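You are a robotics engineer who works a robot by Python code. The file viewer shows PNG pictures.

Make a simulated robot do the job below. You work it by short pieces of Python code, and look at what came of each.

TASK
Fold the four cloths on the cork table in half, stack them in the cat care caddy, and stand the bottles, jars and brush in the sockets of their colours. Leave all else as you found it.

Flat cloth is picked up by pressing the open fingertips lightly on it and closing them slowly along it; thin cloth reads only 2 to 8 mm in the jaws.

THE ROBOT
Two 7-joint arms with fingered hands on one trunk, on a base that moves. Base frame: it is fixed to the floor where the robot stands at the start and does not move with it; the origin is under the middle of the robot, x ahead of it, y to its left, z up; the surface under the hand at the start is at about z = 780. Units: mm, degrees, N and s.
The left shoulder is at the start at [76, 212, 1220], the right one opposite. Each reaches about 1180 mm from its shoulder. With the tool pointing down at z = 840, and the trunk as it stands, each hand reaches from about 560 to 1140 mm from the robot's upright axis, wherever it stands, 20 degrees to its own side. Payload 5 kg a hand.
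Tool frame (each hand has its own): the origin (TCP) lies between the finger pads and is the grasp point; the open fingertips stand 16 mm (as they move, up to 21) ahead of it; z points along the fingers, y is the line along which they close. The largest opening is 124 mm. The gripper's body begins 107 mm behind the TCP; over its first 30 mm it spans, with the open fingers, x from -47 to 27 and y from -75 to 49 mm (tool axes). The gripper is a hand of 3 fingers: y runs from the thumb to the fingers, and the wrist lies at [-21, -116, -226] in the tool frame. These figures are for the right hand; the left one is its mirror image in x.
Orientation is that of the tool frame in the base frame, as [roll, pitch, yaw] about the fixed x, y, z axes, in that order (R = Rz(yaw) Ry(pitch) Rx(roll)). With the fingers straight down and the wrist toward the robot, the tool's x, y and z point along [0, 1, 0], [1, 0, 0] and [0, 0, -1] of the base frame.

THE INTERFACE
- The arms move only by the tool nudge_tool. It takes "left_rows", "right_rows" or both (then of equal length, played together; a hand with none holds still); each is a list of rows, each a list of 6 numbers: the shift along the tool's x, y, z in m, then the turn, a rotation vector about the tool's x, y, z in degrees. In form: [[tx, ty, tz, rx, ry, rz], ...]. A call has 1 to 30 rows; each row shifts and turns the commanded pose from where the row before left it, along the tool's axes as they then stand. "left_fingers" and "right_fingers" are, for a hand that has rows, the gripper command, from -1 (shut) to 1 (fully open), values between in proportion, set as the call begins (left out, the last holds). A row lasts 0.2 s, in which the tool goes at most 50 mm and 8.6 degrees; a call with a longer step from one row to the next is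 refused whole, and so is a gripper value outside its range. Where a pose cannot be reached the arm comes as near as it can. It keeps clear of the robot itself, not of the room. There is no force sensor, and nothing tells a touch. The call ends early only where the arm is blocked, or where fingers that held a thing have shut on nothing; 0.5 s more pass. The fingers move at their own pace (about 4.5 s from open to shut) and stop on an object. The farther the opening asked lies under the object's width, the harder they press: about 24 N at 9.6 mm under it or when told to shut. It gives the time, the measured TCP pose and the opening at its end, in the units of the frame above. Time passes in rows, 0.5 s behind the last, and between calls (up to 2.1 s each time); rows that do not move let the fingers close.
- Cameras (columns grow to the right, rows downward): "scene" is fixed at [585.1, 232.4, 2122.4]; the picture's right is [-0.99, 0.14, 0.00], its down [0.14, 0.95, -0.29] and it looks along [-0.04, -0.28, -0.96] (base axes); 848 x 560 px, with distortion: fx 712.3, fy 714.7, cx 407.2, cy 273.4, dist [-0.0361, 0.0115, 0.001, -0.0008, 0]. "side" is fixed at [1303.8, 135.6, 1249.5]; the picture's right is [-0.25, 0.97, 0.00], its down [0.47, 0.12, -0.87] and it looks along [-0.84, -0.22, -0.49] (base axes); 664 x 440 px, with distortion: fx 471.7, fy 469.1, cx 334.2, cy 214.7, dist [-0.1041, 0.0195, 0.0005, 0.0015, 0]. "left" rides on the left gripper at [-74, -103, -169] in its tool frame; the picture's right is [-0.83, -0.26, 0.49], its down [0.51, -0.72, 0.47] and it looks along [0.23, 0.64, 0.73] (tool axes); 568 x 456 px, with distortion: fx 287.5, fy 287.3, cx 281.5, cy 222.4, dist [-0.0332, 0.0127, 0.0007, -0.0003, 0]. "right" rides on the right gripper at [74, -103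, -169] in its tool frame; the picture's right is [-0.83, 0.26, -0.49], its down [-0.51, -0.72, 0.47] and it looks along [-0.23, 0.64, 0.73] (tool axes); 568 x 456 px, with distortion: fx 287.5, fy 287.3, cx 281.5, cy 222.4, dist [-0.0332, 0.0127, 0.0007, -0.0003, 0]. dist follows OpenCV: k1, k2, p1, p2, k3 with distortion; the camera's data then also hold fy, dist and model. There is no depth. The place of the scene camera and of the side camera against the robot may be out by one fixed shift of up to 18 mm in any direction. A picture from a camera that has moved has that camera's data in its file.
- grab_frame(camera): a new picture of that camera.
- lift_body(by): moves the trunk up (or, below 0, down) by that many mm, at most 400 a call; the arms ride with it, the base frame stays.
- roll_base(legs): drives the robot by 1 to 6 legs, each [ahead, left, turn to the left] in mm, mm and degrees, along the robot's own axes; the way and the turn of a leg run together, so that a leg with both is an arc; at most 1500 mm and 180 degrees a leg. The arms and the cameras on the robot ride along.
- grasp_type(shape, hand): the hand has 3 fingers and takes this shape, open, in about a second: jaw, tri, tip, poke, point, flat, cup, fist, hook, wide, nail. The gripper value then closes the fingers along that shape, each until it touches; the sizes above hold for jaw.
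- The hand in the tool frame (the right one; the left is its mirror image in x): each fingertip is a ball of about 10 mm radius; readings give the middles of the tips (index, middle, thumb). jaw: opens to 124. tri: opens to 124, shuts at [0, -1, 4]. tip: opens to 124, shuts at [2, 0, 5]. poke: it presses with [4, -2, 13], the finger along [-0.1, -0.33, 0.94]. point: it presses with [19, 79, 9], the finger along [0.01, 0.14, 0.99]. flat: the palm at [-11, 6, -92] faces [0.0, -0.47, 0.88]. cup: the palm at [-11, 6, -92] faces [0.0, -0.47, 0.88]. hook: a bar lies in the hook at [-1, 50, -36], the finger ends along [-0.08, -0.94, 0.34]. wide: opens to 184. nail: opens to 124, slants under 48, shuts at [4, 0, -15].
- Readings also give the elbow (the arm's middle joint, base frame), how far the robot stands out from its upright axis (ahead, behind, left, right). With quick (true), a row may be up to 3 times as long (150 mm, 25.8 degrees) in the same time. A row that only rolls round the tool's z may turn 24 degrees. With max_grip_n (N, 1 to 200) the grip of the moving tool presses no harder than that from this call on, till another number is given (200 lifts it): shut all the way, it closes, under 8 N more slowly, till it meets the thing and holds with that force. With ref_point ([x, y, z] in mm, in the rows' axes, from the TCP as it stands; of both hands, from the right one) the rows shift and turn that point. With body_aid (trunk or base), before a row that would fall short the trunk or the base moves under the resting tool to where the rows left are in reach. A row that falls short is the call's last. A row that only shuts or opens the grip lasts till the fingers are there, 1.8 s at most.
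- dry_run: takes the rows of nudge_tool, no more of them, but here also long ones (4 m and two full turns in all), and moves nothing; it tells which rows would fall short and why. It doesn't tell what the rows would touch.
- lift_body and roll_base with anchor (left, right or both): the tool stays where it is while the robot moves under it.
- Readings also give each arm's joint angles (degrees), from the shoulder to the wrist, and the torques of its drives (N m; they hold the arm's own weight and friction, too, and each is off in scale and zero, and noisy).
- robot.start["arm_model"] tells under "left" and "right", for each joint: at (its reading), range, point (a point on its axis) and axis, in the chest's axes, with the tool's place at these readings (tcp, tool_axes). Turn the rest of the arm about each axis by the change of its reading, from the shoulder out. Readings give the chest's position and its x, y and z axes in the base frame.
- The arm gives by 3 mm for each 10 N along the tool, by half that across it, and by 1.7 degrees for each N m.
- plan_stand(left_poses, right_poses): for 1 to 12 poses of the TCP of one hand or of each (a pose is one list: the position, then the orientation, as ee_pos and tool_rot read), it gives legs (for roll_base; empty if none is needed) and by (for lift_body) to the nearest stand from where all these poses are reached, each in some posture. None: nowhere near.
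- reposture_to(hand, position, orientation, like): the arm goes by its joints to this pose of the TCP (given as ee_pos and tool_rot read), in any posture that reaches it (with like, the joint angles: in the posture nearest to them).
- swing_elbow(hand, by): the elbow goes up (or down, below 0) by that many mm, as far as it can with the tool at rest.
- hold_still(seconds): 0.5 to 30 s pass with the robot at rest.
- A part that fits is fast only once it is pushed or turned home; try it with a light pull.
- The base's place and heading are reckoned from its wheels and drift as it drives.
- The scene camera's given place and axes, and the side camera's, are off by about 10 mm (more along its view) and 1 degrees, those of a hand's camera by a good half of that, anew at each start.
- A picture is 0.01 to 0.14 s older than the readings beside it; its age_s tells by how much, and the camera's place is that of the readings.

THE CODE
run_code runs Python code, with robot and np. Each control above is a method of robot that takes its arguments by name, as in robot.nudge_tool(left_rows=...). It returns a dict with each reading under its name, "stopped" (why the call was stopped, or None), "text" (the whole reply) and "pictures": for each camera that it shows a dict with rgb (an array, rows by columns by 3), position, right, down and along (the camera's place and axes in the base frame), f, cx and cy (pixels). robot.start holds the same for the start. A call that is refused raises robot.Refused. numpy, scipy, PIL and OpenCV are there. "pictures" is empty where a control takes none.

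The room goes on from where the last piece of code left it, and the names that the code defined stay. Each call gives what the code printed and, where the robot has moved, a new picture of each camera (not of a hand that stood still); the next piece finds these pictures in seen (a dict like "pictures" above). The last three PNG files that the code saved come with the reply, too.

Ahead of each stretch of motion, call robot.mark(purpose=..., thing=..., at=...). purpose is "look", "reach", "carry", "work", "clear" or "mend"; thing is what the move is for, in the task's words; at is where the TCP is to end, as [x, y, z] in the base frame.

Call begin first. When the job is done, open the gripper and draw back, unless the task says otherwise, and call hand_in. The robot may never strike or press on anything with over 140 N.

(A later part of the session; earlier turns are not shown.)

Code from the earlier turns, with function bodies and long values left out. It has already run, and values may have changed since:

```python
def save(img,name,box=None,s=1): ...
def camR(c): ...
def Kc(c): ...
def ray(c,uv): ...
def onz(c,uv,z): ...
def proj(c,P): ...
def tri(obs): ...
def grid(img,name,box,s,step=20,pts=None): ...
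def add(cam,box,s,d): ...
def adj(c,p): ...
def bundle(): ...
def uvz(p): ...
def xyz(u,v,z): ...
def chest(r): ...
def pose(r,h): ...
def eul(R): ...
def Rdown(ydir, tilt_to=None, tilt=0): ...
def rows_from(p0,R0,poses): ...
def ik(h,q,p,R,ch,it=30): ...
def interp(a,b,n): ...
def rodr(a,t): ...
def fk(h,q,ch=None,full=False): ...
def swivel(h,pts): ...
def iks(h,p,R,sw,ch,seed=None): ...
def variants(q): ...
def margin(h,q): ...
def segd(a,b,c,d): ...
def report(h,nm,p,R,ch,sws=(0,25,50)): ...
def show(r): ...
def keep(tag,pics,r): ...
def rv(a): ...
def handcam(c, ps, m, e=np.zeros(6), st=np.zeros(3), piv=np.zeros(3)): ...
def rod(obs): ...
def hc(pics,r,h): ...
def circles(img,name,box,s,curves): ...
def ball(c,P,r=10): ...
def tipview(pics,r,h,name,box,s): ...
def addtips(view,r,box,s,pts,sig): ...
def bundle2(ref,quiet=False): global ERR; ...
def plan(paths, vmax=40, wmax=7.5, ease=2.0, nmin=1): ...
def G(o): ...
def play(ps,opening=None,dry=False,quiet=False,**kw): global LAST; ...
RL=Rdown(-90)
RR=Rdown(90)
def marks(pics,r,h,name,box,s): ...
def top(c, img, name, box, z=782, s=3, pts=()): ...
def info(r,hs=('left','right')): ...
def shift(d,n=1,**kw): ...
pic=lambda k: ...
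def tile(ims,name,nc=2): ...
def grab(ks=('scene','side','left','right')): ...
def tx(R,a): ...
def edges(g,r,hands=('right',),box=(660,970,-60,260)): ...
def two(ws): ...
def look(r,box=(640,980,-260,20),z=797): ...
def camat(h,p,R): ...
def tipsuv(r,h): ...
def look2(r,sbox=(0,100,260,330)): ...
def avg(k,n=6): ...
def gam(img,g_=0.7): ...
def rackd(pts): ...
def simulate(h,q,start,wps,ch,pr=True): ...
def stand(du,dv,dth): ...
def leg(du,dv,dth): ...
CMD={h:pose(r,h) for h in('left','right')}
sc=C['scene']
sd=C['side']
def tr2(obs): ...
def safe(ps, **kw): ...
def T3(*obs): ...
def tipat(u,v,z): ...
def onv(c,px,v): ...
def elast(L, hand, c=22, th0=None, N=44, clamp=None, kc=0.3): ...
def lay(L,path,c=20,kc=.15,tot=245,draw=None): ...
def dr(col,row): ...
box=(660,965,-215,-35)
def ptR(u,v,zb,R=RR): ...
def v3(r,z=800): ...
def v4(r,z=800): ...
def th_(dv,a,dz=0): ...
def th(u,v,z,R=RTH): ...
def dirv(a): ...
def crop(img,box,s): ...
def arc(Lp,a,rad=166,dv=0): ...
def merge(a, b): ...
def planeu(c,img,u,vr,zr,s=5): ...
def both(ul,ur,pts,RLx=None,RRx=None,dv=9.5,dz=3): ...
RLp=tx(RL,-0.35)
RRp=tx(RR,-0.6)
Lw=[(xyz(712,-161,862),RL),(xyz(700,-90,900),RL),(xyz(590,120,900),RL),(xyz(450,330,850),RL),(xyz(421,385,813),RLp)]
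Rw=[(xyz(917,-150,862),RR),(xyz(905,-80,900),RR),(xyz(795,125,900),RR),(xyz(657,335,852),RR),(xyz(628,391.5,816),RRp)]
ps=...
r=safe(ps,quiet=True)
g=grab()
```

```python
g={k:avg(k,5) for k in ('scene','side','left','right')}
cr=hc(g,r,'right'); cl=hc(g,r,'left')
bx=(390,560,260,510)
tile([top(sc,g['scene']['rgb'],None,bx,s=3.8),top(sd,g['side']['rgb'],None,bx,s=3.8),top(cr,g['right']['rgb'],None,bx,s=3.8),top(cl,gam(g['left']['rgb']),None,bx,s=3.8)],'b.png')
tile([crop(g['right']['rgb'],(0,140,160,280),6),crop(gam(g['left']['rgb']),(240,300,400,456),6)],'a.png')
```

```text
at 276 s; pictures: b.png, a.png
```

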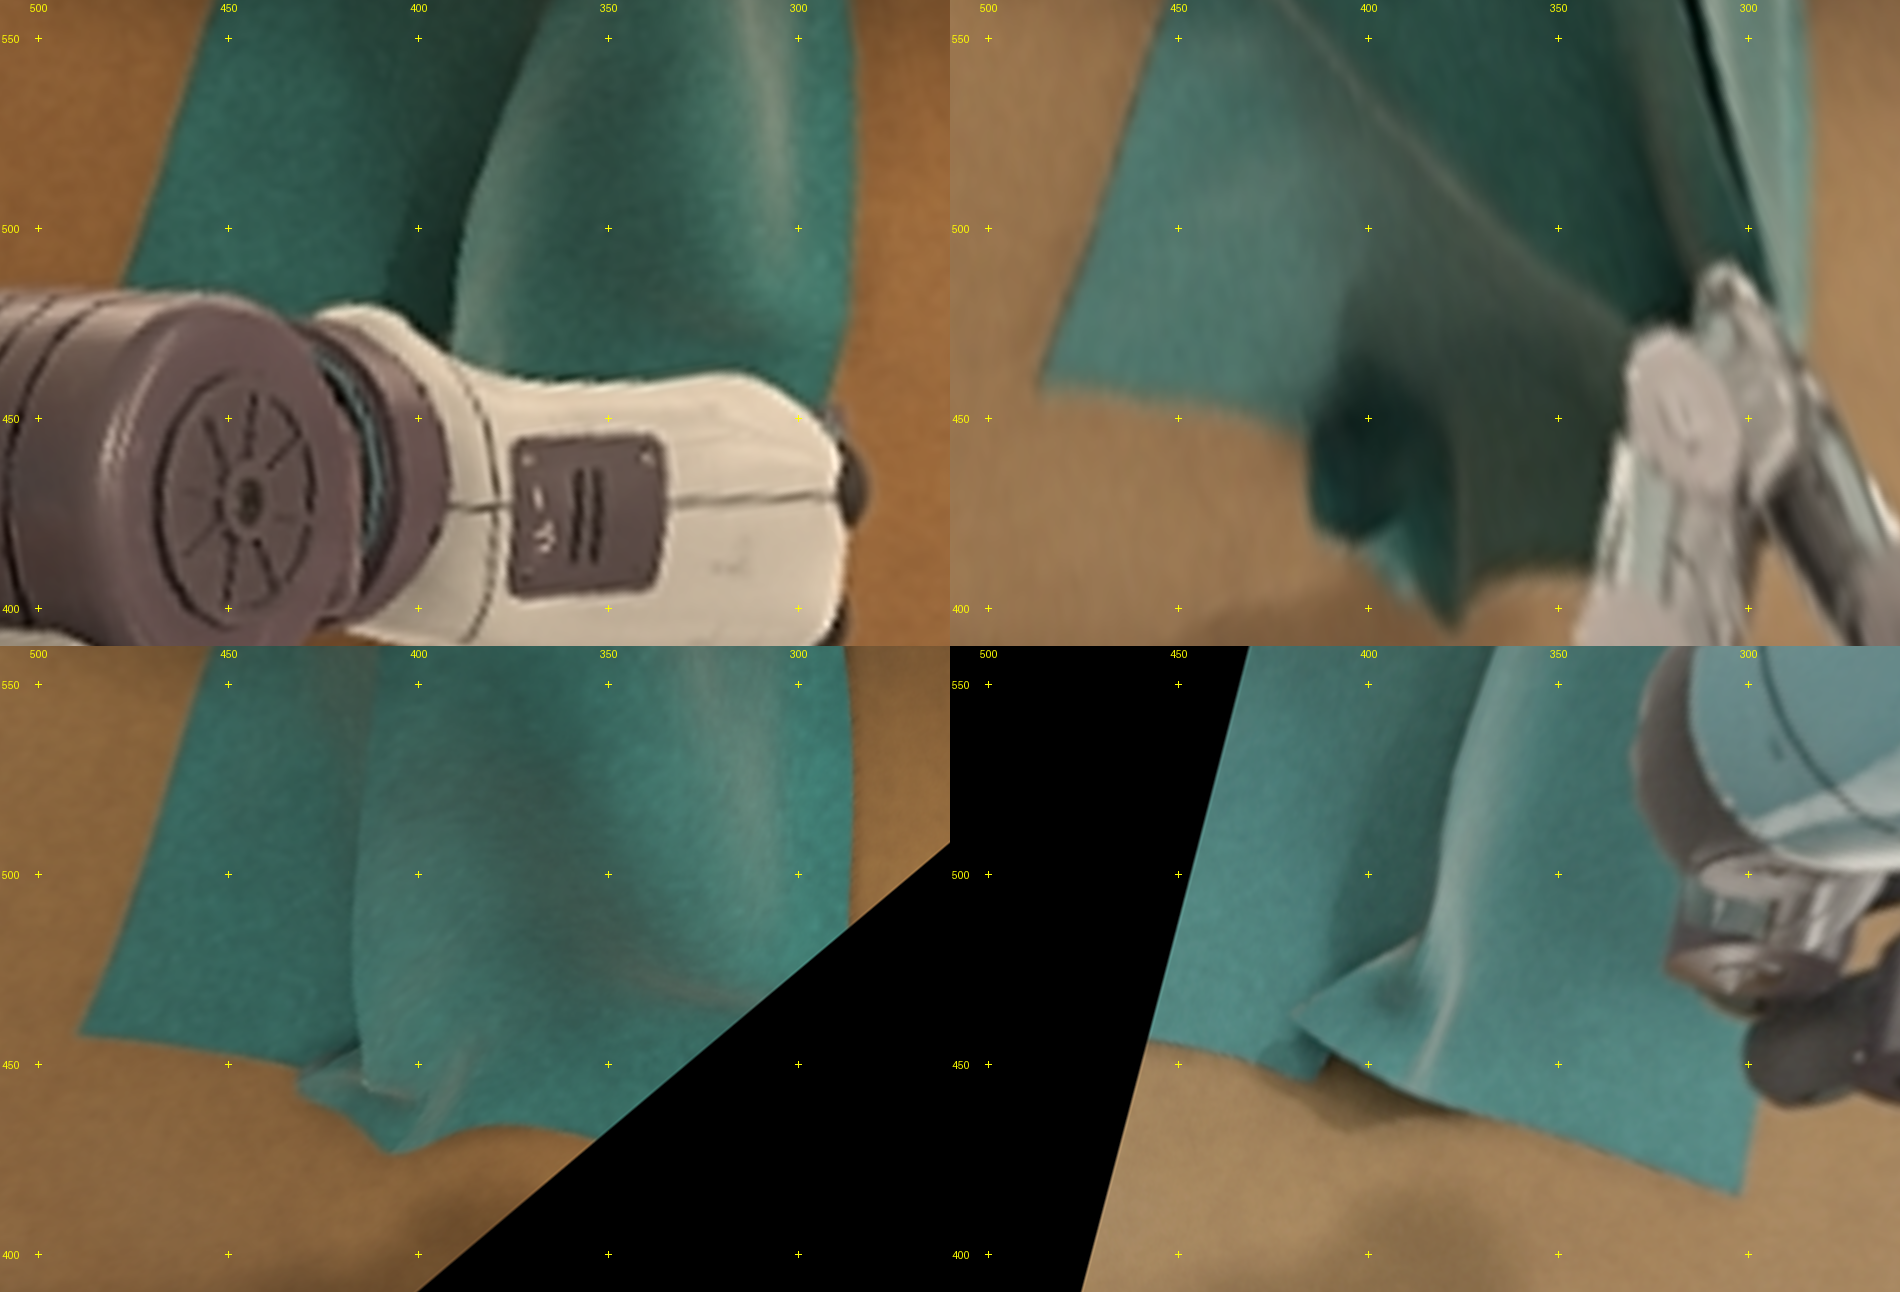

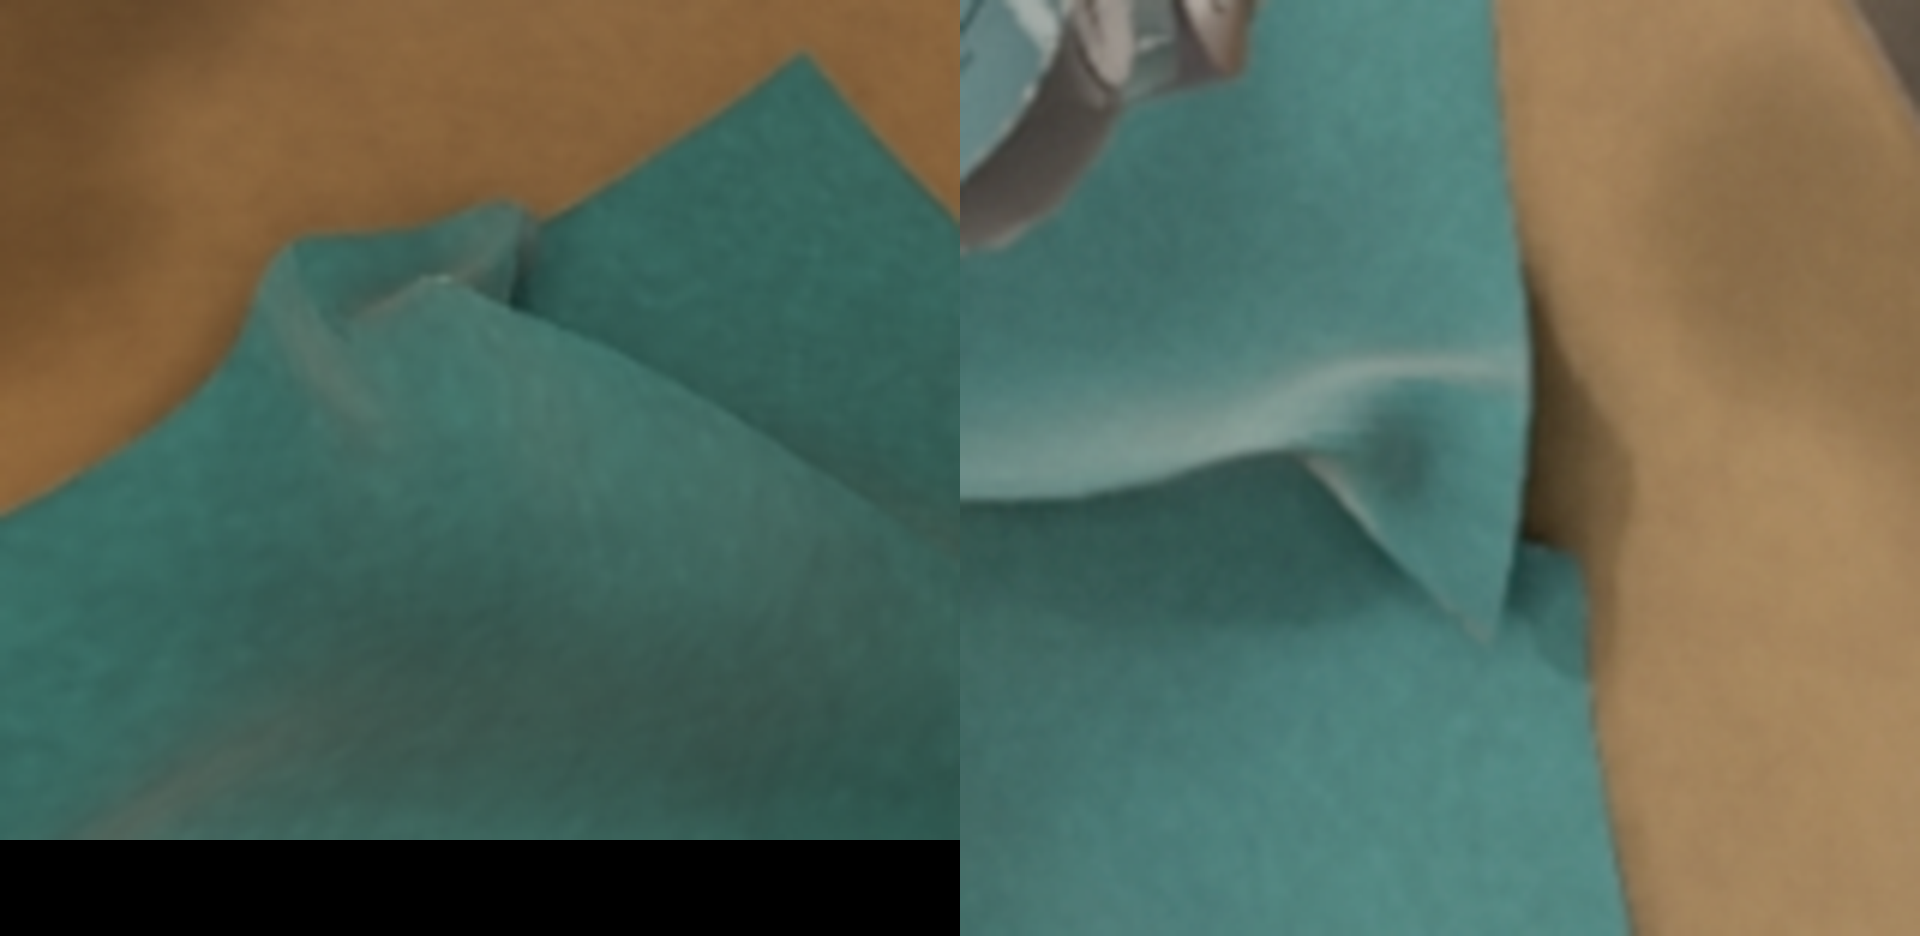

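```python
robot.mark(purpose='mend',thing='teal cloth',at=xyz(460,287,794).tolist())
Rw_=tx(Rdown(-95),0)
p1=plan({'left':[(xyz(442,338,830),Rw_),(xyz(445,336,803),Rw_),(xyz(445,335,794.5),Rw_)]},vmax=22,ease=2)['left']
keepC=CMD['left']; CMD['left']=p1[-1]
p2=plan({'left':[(xyz(451,309,794.5),Rw_),(xyz(460,287,794.5),Rw_)]},vmax=9,ease=1)['left']; CMD['left']=keepC
r=safe({'left':p1+[p1[-1]]+p2},quiet=True); info(r)
g={k:avg(k,3) for k in ('scene','side','left','right')}
cr=hc(g,r,'right'); cl=hc(g,r,'left'); bx=(390,560,230,510)
tile([top(sc,g['scene']['rgb'],None,bx,s=3.4),top(sd,g['side']['rgb'],None,bx,s=3.4),top(cr,g['right']['rgb'],None,bx,s=3.4),top(cl,gam(g['left']['rgb']),None,bx,s=3.4)],'b.png')
save(g['side']['rgb'],'a.png',(360,150,580,320),6)
```

```text
t 278.8 stopped stopped in row 14 (left hand): the held thing left the tool; the commanded pose is now the measured one base [30.6, -225.9, 11.5] chest [87.2, -213.8, 1231.7]
  left [456.1 293.3 795.9] dev [-3.9  6.3  1.4] [ 0.2 -0.1 -0.3] open 0.0 q [108, 63, -101, 106, 118, -68, -92] elb [  77.  492. 1169.]
  right [632.8 356.6 904.3] dev [-0.2 -0.4  1.3] [ 0.   0.2 -0.1] open 2.7 q [113, 13, -94, 86, 76, -48, 16] elb [ 711. -196. 1176.]
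t: 278.8
left_ee_pos: [521.9, 147.1, 795.9]
left_tool_rot: [-179.8, 0.1, -21.7]
left_opening: 0.0
left_shape: jaw
left_fingertips: [[-8.2, -2.1, 3.0], [16.1, 5.8, 5.4], [5.5, -0.9, -1.2]]
left_joint angles: [107.6, 63.2, -101.2, 105.9, 118.3, -68.2, -92.0]
left_joint torques: [17.59, -1.33, 19.43, 0.46, 1.1, 0.07, 0.62]
left_elbow: [217.9, 447.9, 1169.1]
right_ee_pos: [709.4, 156.0, 904.3]
right_tool_rot: [-180.0, -0.2, 163.1]
right_opening: 2.7
right_shape: jaw
right_fingertips: [[8.0, 9.0, 4.4], [-14.0, 0.7, 4.3], [1.6, -8.9, 1.1]]
right_joint angles: [113.1, 12.9, -94.1, 86.2, 75.7, -48.3, 16.0]
right_joint torques: [41.54, -0.81, 17.42, 3.33, -0.06, 1.25, 0.18]
right_elbow: [623.0, -395.2, 1176.2]
left joints allow a turn about the tool's z of: [50.0, -220.0]
trunk travel left (down, up): [-417.0, 146.0]
robot x, y, heading: [30.6, -225.9, 11.5]
stands out: [800.0, 260.0, 710.0, 360.0]
chest position: [87.2, -213.8, 1231.7]
chest axes: [[0.8617, 0.1733, -0.477], [-0.1971, 0.9804, 0.0002], [0.4676, 0.0938, 0.8789]]
stopped in row 14 (left hand): the held thing left the tool; the commanded pose is now the measured one
stopped: stopped in row 14 (left hand): the held thing left the tool; the commanded pose is now the measured one
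  left cmd z 795.9 dev [0. 0. 0.] rot [0. 0. 0.] op 0.0 [[-8.2, -2.1, 3.0], [16.1, 5.8, 5.4], [5.5, -0.9, -1.2]] [17.59, -1.33, 19.43, 0.46, 1.1, 0.07, 0.62]
  right cmd z 903.0 dev [-0.2 -0.4  1.3] rot [ 0.   0.2 -0.1] op 2.7 [[8.0, 9.0, 4.4], [-14.0, 0.7, 4.3], [1.6, -8.9, 1.1]] [41.54, -0.81, 17.42, 3.33, -0.06, 1.25, 0.18]
at 279 s; pictures: scene, left, side, b.png, a.png
```

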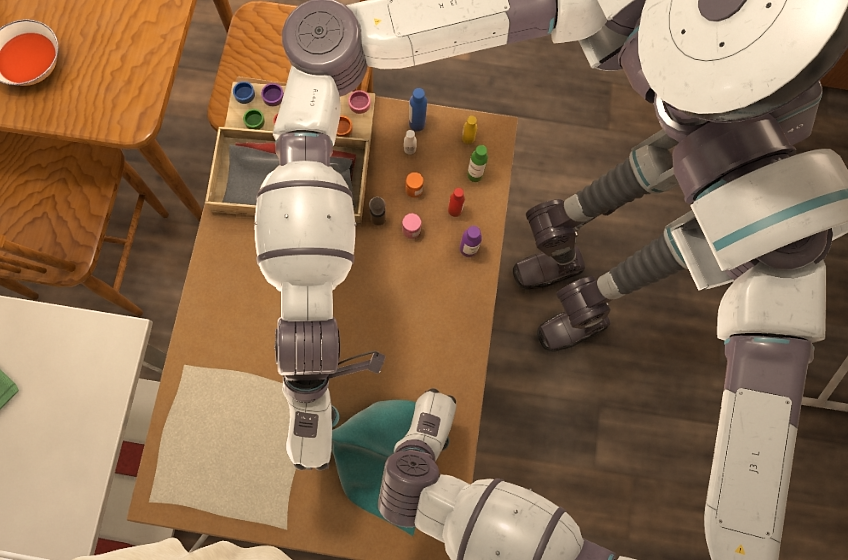

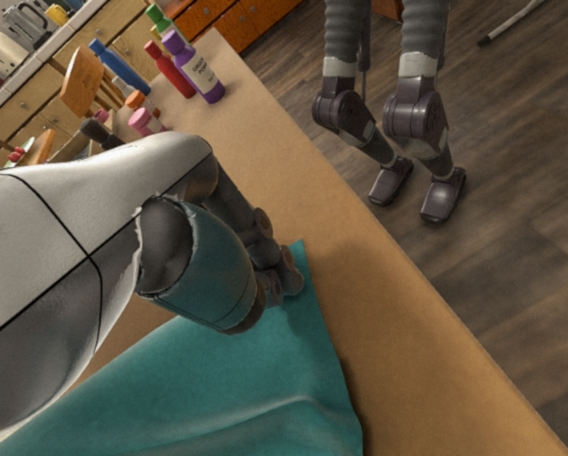

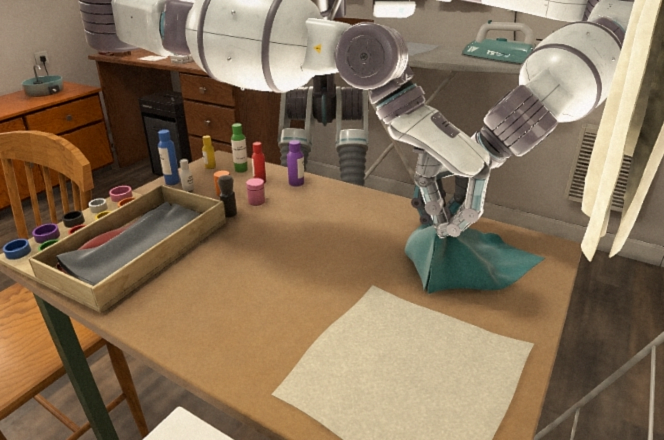

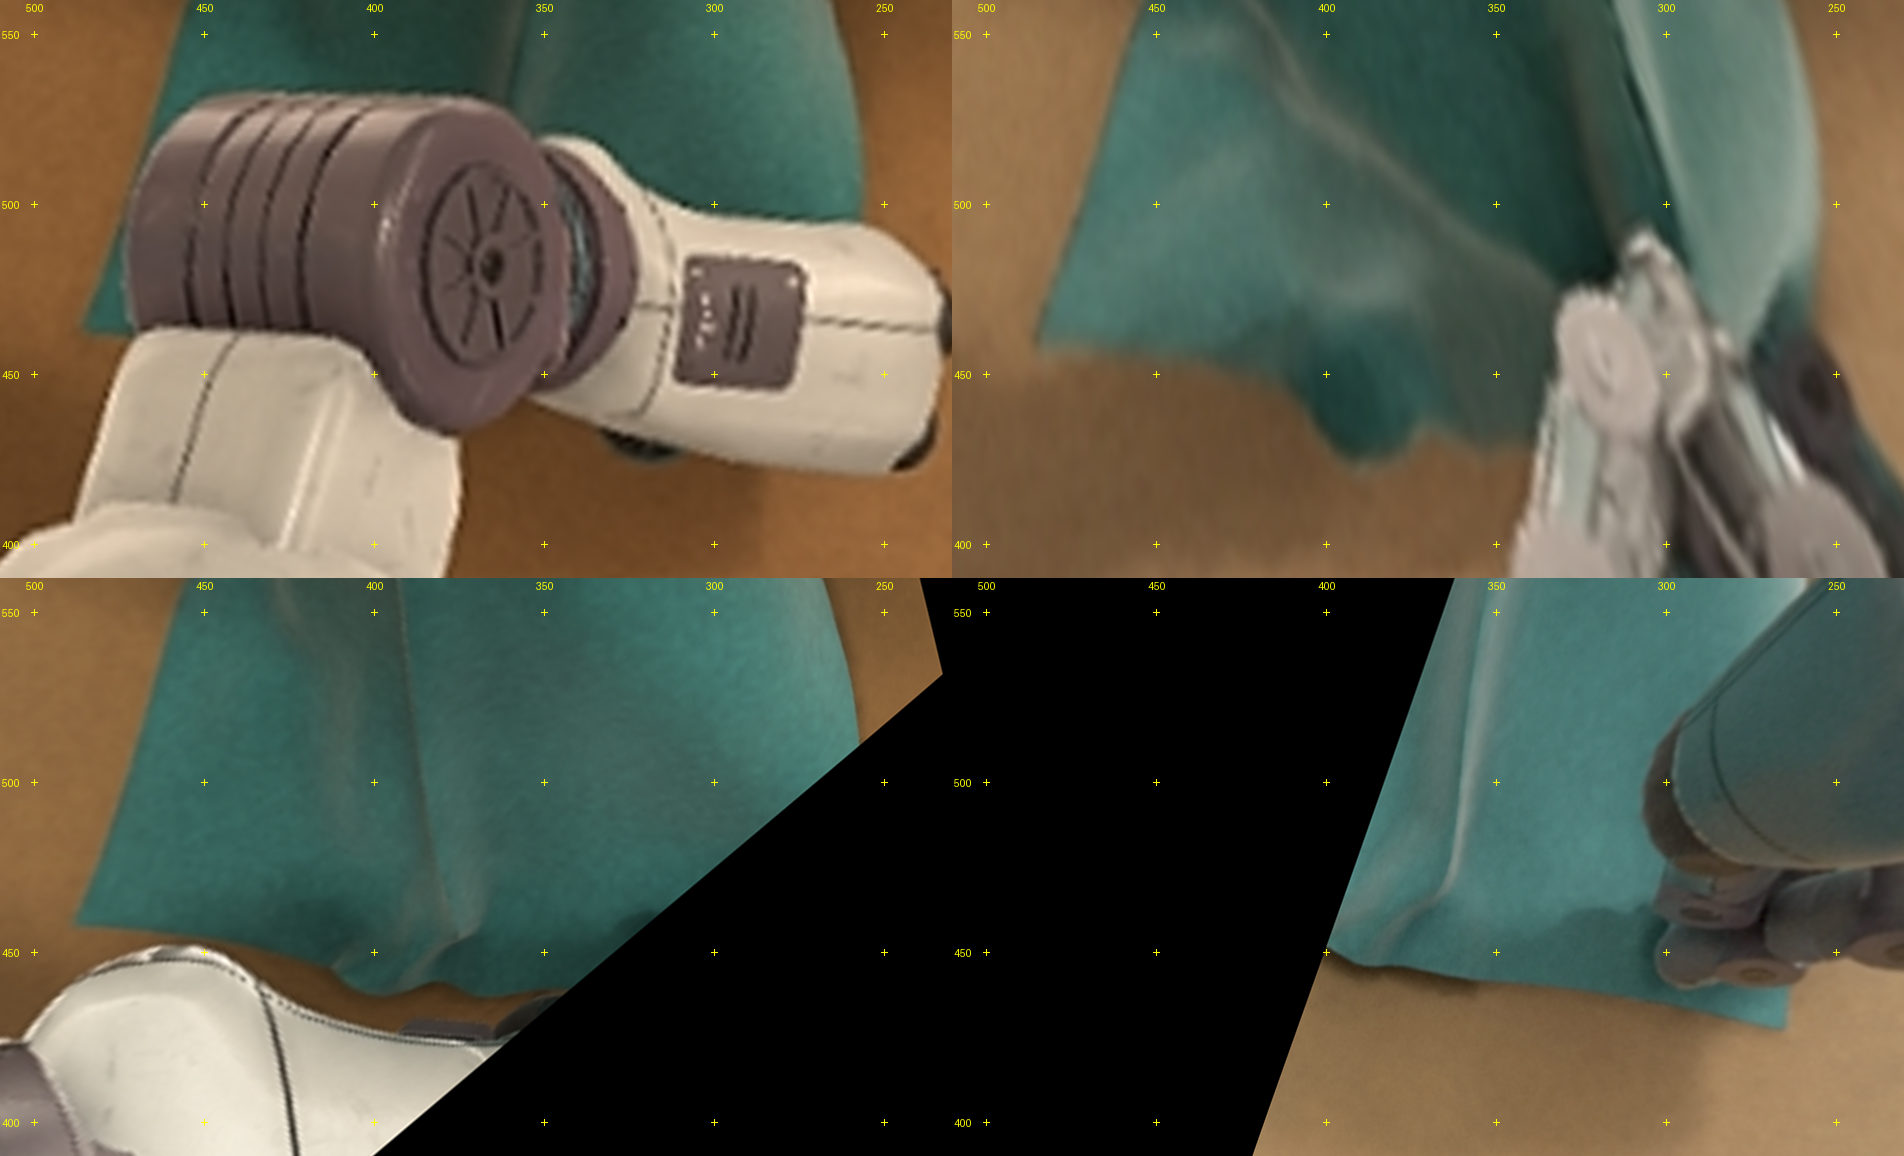

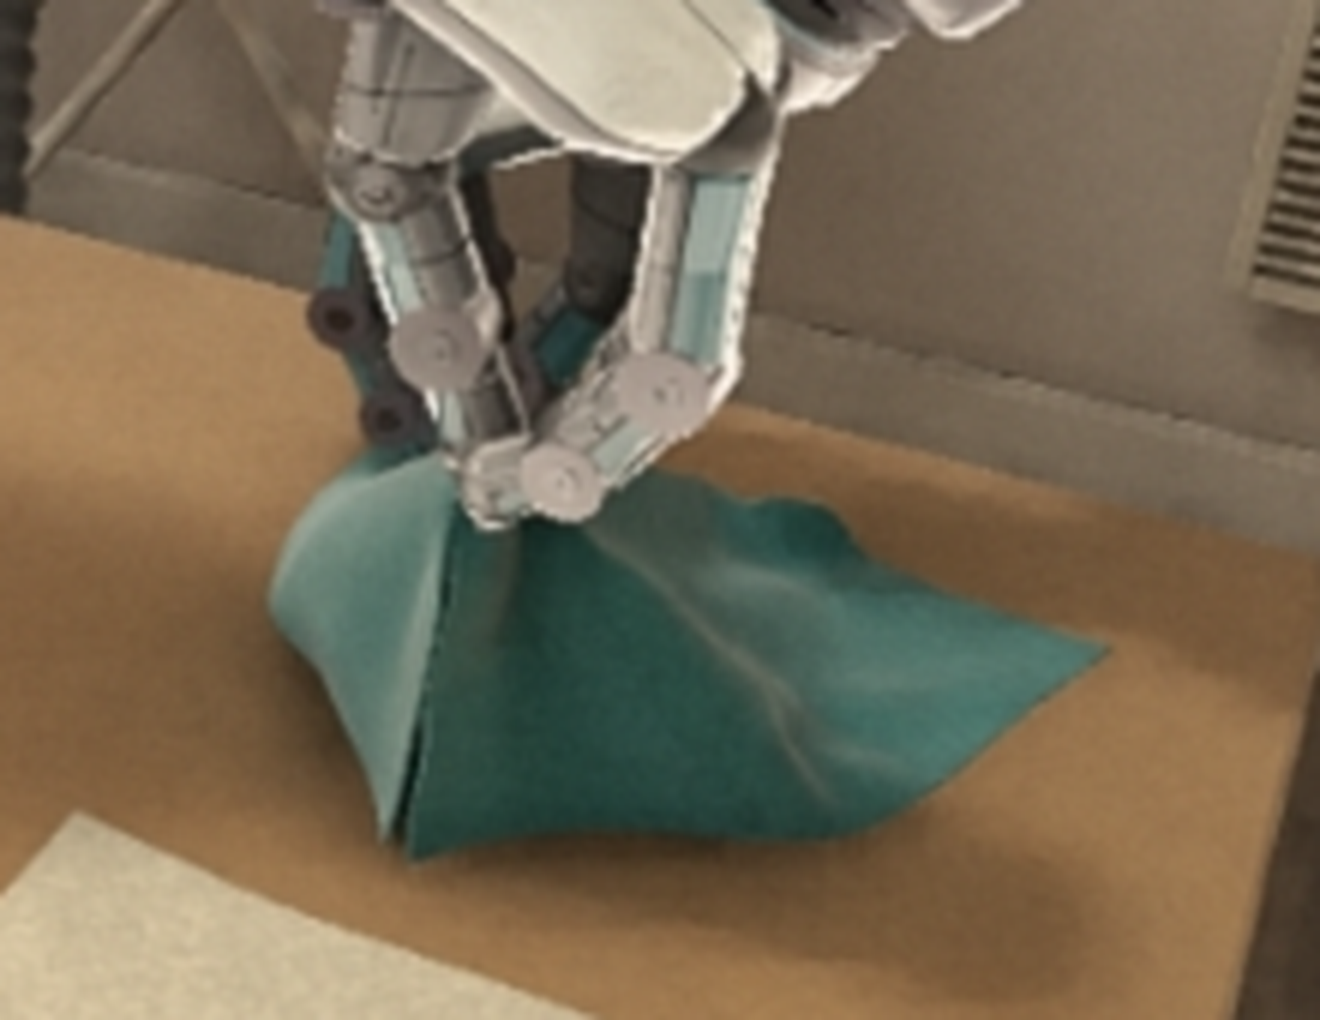

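```python
RLq=tx(Rdown(-98),-0.15)
robot.mark(purpose='mend',thing='teal cloth',at=xyz(467,379,793).tolist())
ps=plan({'left':[(xyz(457,297,825),Rw_),(xyz(463,345,840),RLq),(xyz(467,379,825),RLq),(xyz(467,379,808),RLq)]},vmax=16,ease=1.5)
r=safe(ps,opening={'left':50},quiet=True); info(r,('left',))
g=grab(); a1=crop(gam(g['left']['rgb']),(60,130,460,456),2.4)
ps=plan({'left':[(xyz(467,379,793),RLq)]},vmax=7,ease=1)
r=safe(ps,quiet=True); info(r,('left',))
g=grab(); a2=crop(gam(g['left']['rgb']),(60,130,460,456),2.4)
r=safe({'left':[CMD['left']]*11},opening={'left':0},quiet=True); info(r)
g=grab(); a3=crop(gam(g['left']['rgb']),(60,130,460,456),2.4)
tile([a1,a2,a3,crop(g['right']['rgb'],(0,60,400,386),2.4)],'a.png')
```

```text
left cmd z 808.0 dev [ 0.3  0.2 -0.3] rot [-0.2  0.3 -0.1] op 48.3 [[-7.6, 34.2, 4.6], [16.6, 34.9, 5.0], [0.4, -35.4, 4.1]] [20.02, -0.54, 20.45, -1.03, 0.89, -0.36, 0.8]
  left cmd z 793.0 dev [0.4 0.  3.2] rot [ 0.1  0.4 -0.2] op 48.6 [[-7.6, 34.2, 4.6], [16.6, 34.9, 5.0], [0.4, -35.4, 4.1]] [18.02, -1.36, 18.58, -0.69, 0.52, 0.12, 0.74]
  left cmd z 793.0 dev [ 0.9 -0.   1.6] rot [ 0.2  0.3 -0.1] op 0.0 [[-10.3, -1.8, 3.9], [13.5, -2.3, 2.6], [-0.6, -19.1, 2.9]] [17.56, 0.22, 17.96, -1.49, 0.21, -0.36, 0.82]
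  right cmd z 903.0 dev [-0.6 -0.5  1.3] rot [-0.1  0.1 -0.1] op 2.7 [[8.0, 9.0, 4.4], [-14.0, 0.7, 4.3], [1.6, -8.9, 1.1]] [42.53, 0.11, 17.81, 2.83, -0.25, 1.13, 0.15]
at 287 s; pictures: scene, left, side, a.png
```

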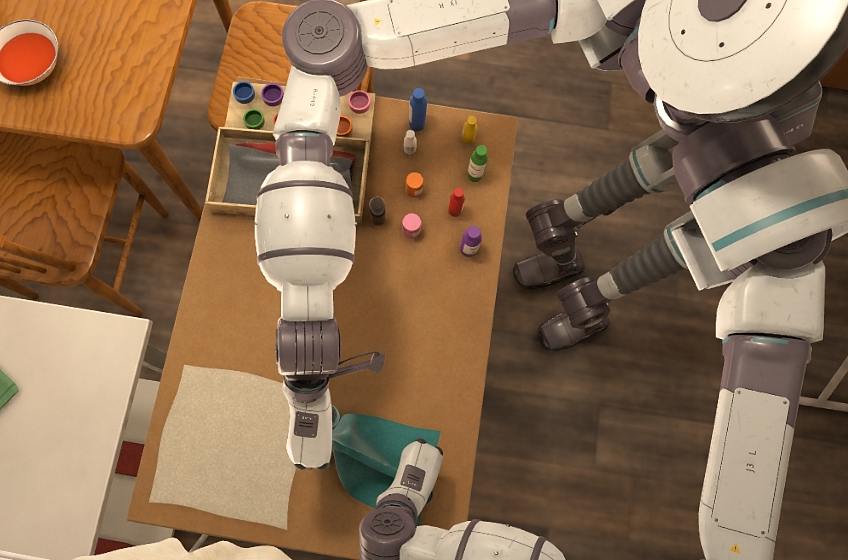

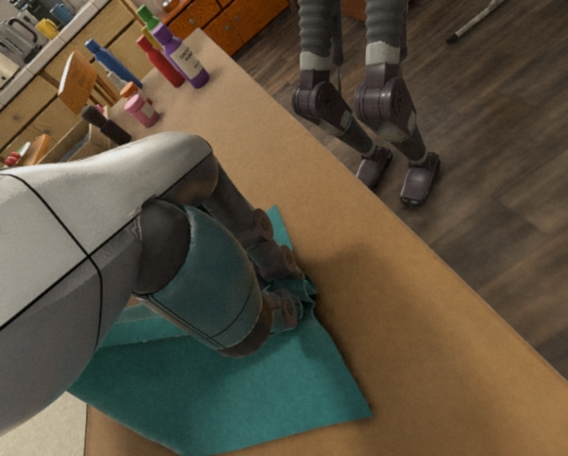

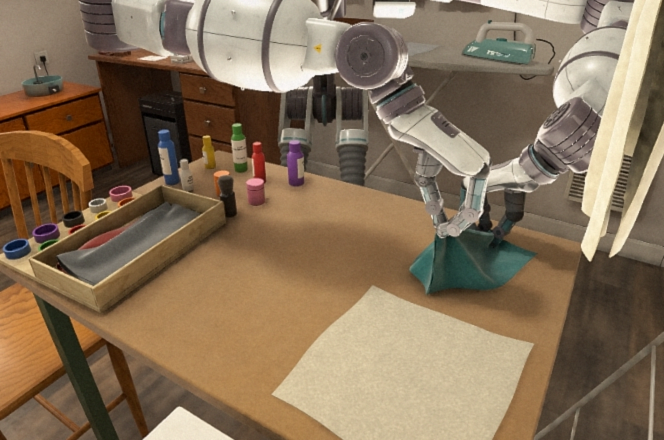

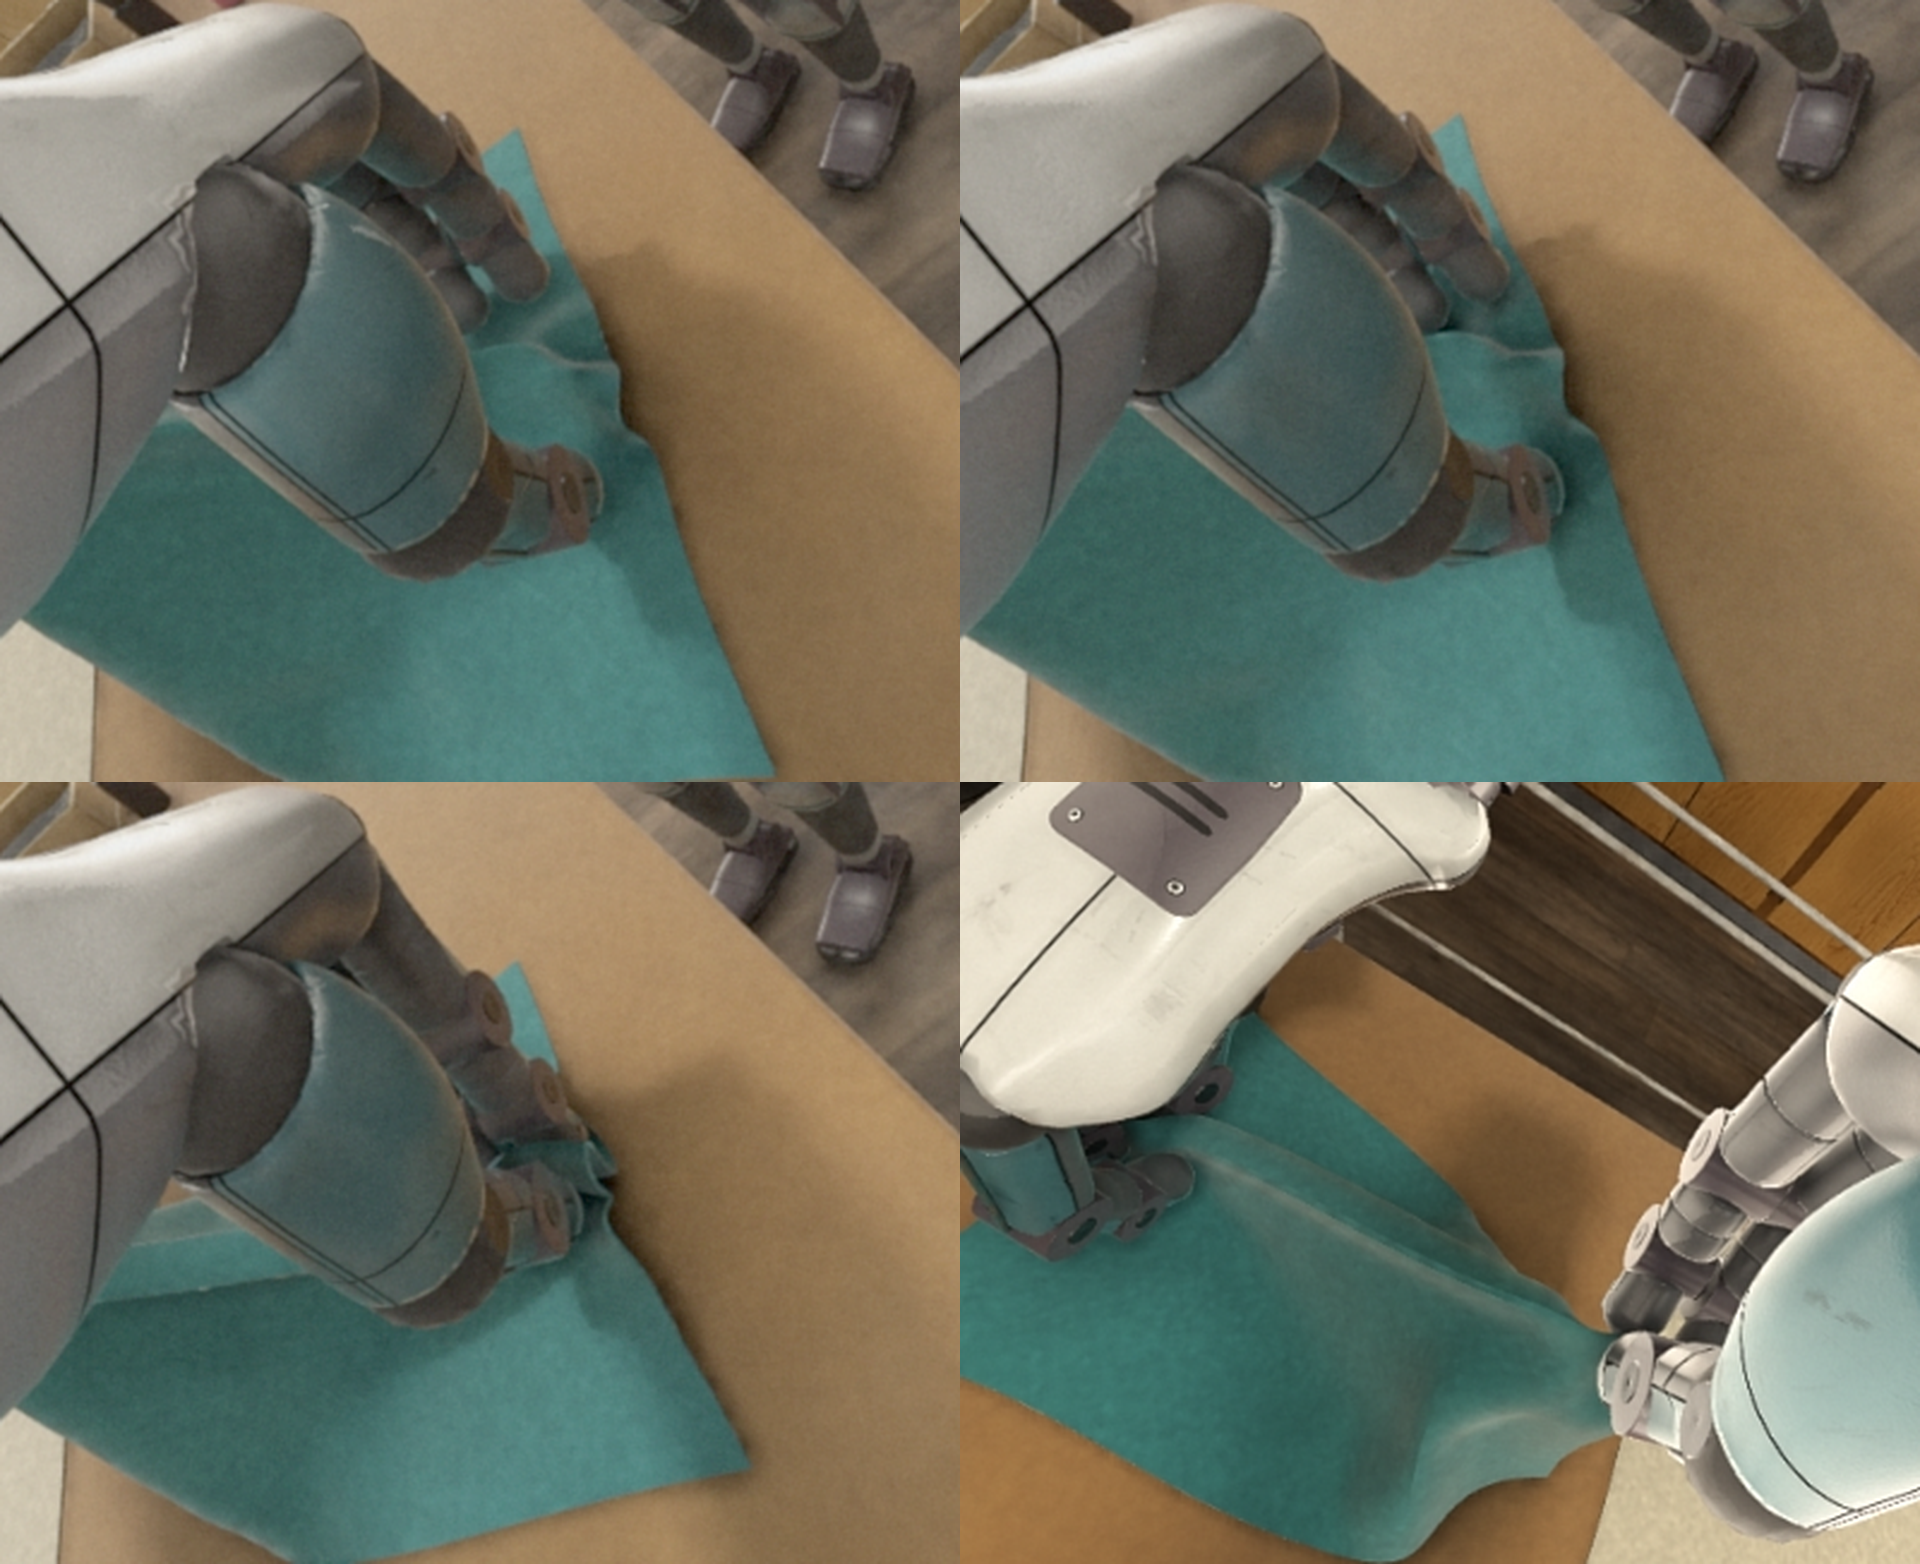

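```python
robot.mark(purpose='work',thing='teal cloth',at=xyz(470,270,930).tolist())
ps=plan({'left':[(xyz(451,370,830),Rdown(-97)),(xyz(438,345,890),Rdown(-93)),(xyz(465,270,932),RL)],
         'right':[(xyz(633,357,905),RR),(xyz(636,348,915),RR),(xyz(665,283,935),RR)]},vmax=25)
r=safe(ps,quiet=True); info(r)
g=grab(); tile([crop(g['right']['rgb'],(0,60,400,456),2.2),crop(gam(g['left']['rgb']),(60,130,460,456),2.4)],'a.png'); save(g['side']['rgb'],'b.png',(300,100,520,320),6)
```

```text
left cmd z 932.0 dev [-0.3 -0.1 -0.1] rot [ 0.  -0.2  0.3] op 0.0 [[-10.3, -1.8, 3.9], [13.5, -2.3, 2.6], [0.6, -18.4, 2.3]] [18.12, -4.38, 20.99, -1.34, 1.26, -0.13, 0.75]
  right cmd z 935.0 dev [-1.3  0.2  1.3] rot [-0.1  0.2 -0.1] op 2.7 [[8.0, 9.0, 4.4], [-14.0, 0.7, 4.3], [3.2, -9.4, 1.5]] [41.45, 0.22, 17.58, 1.55, -0.3, 0.94, 0.02]
at 291 s; pictures: scene, right, left, side, a.png, b.png
```

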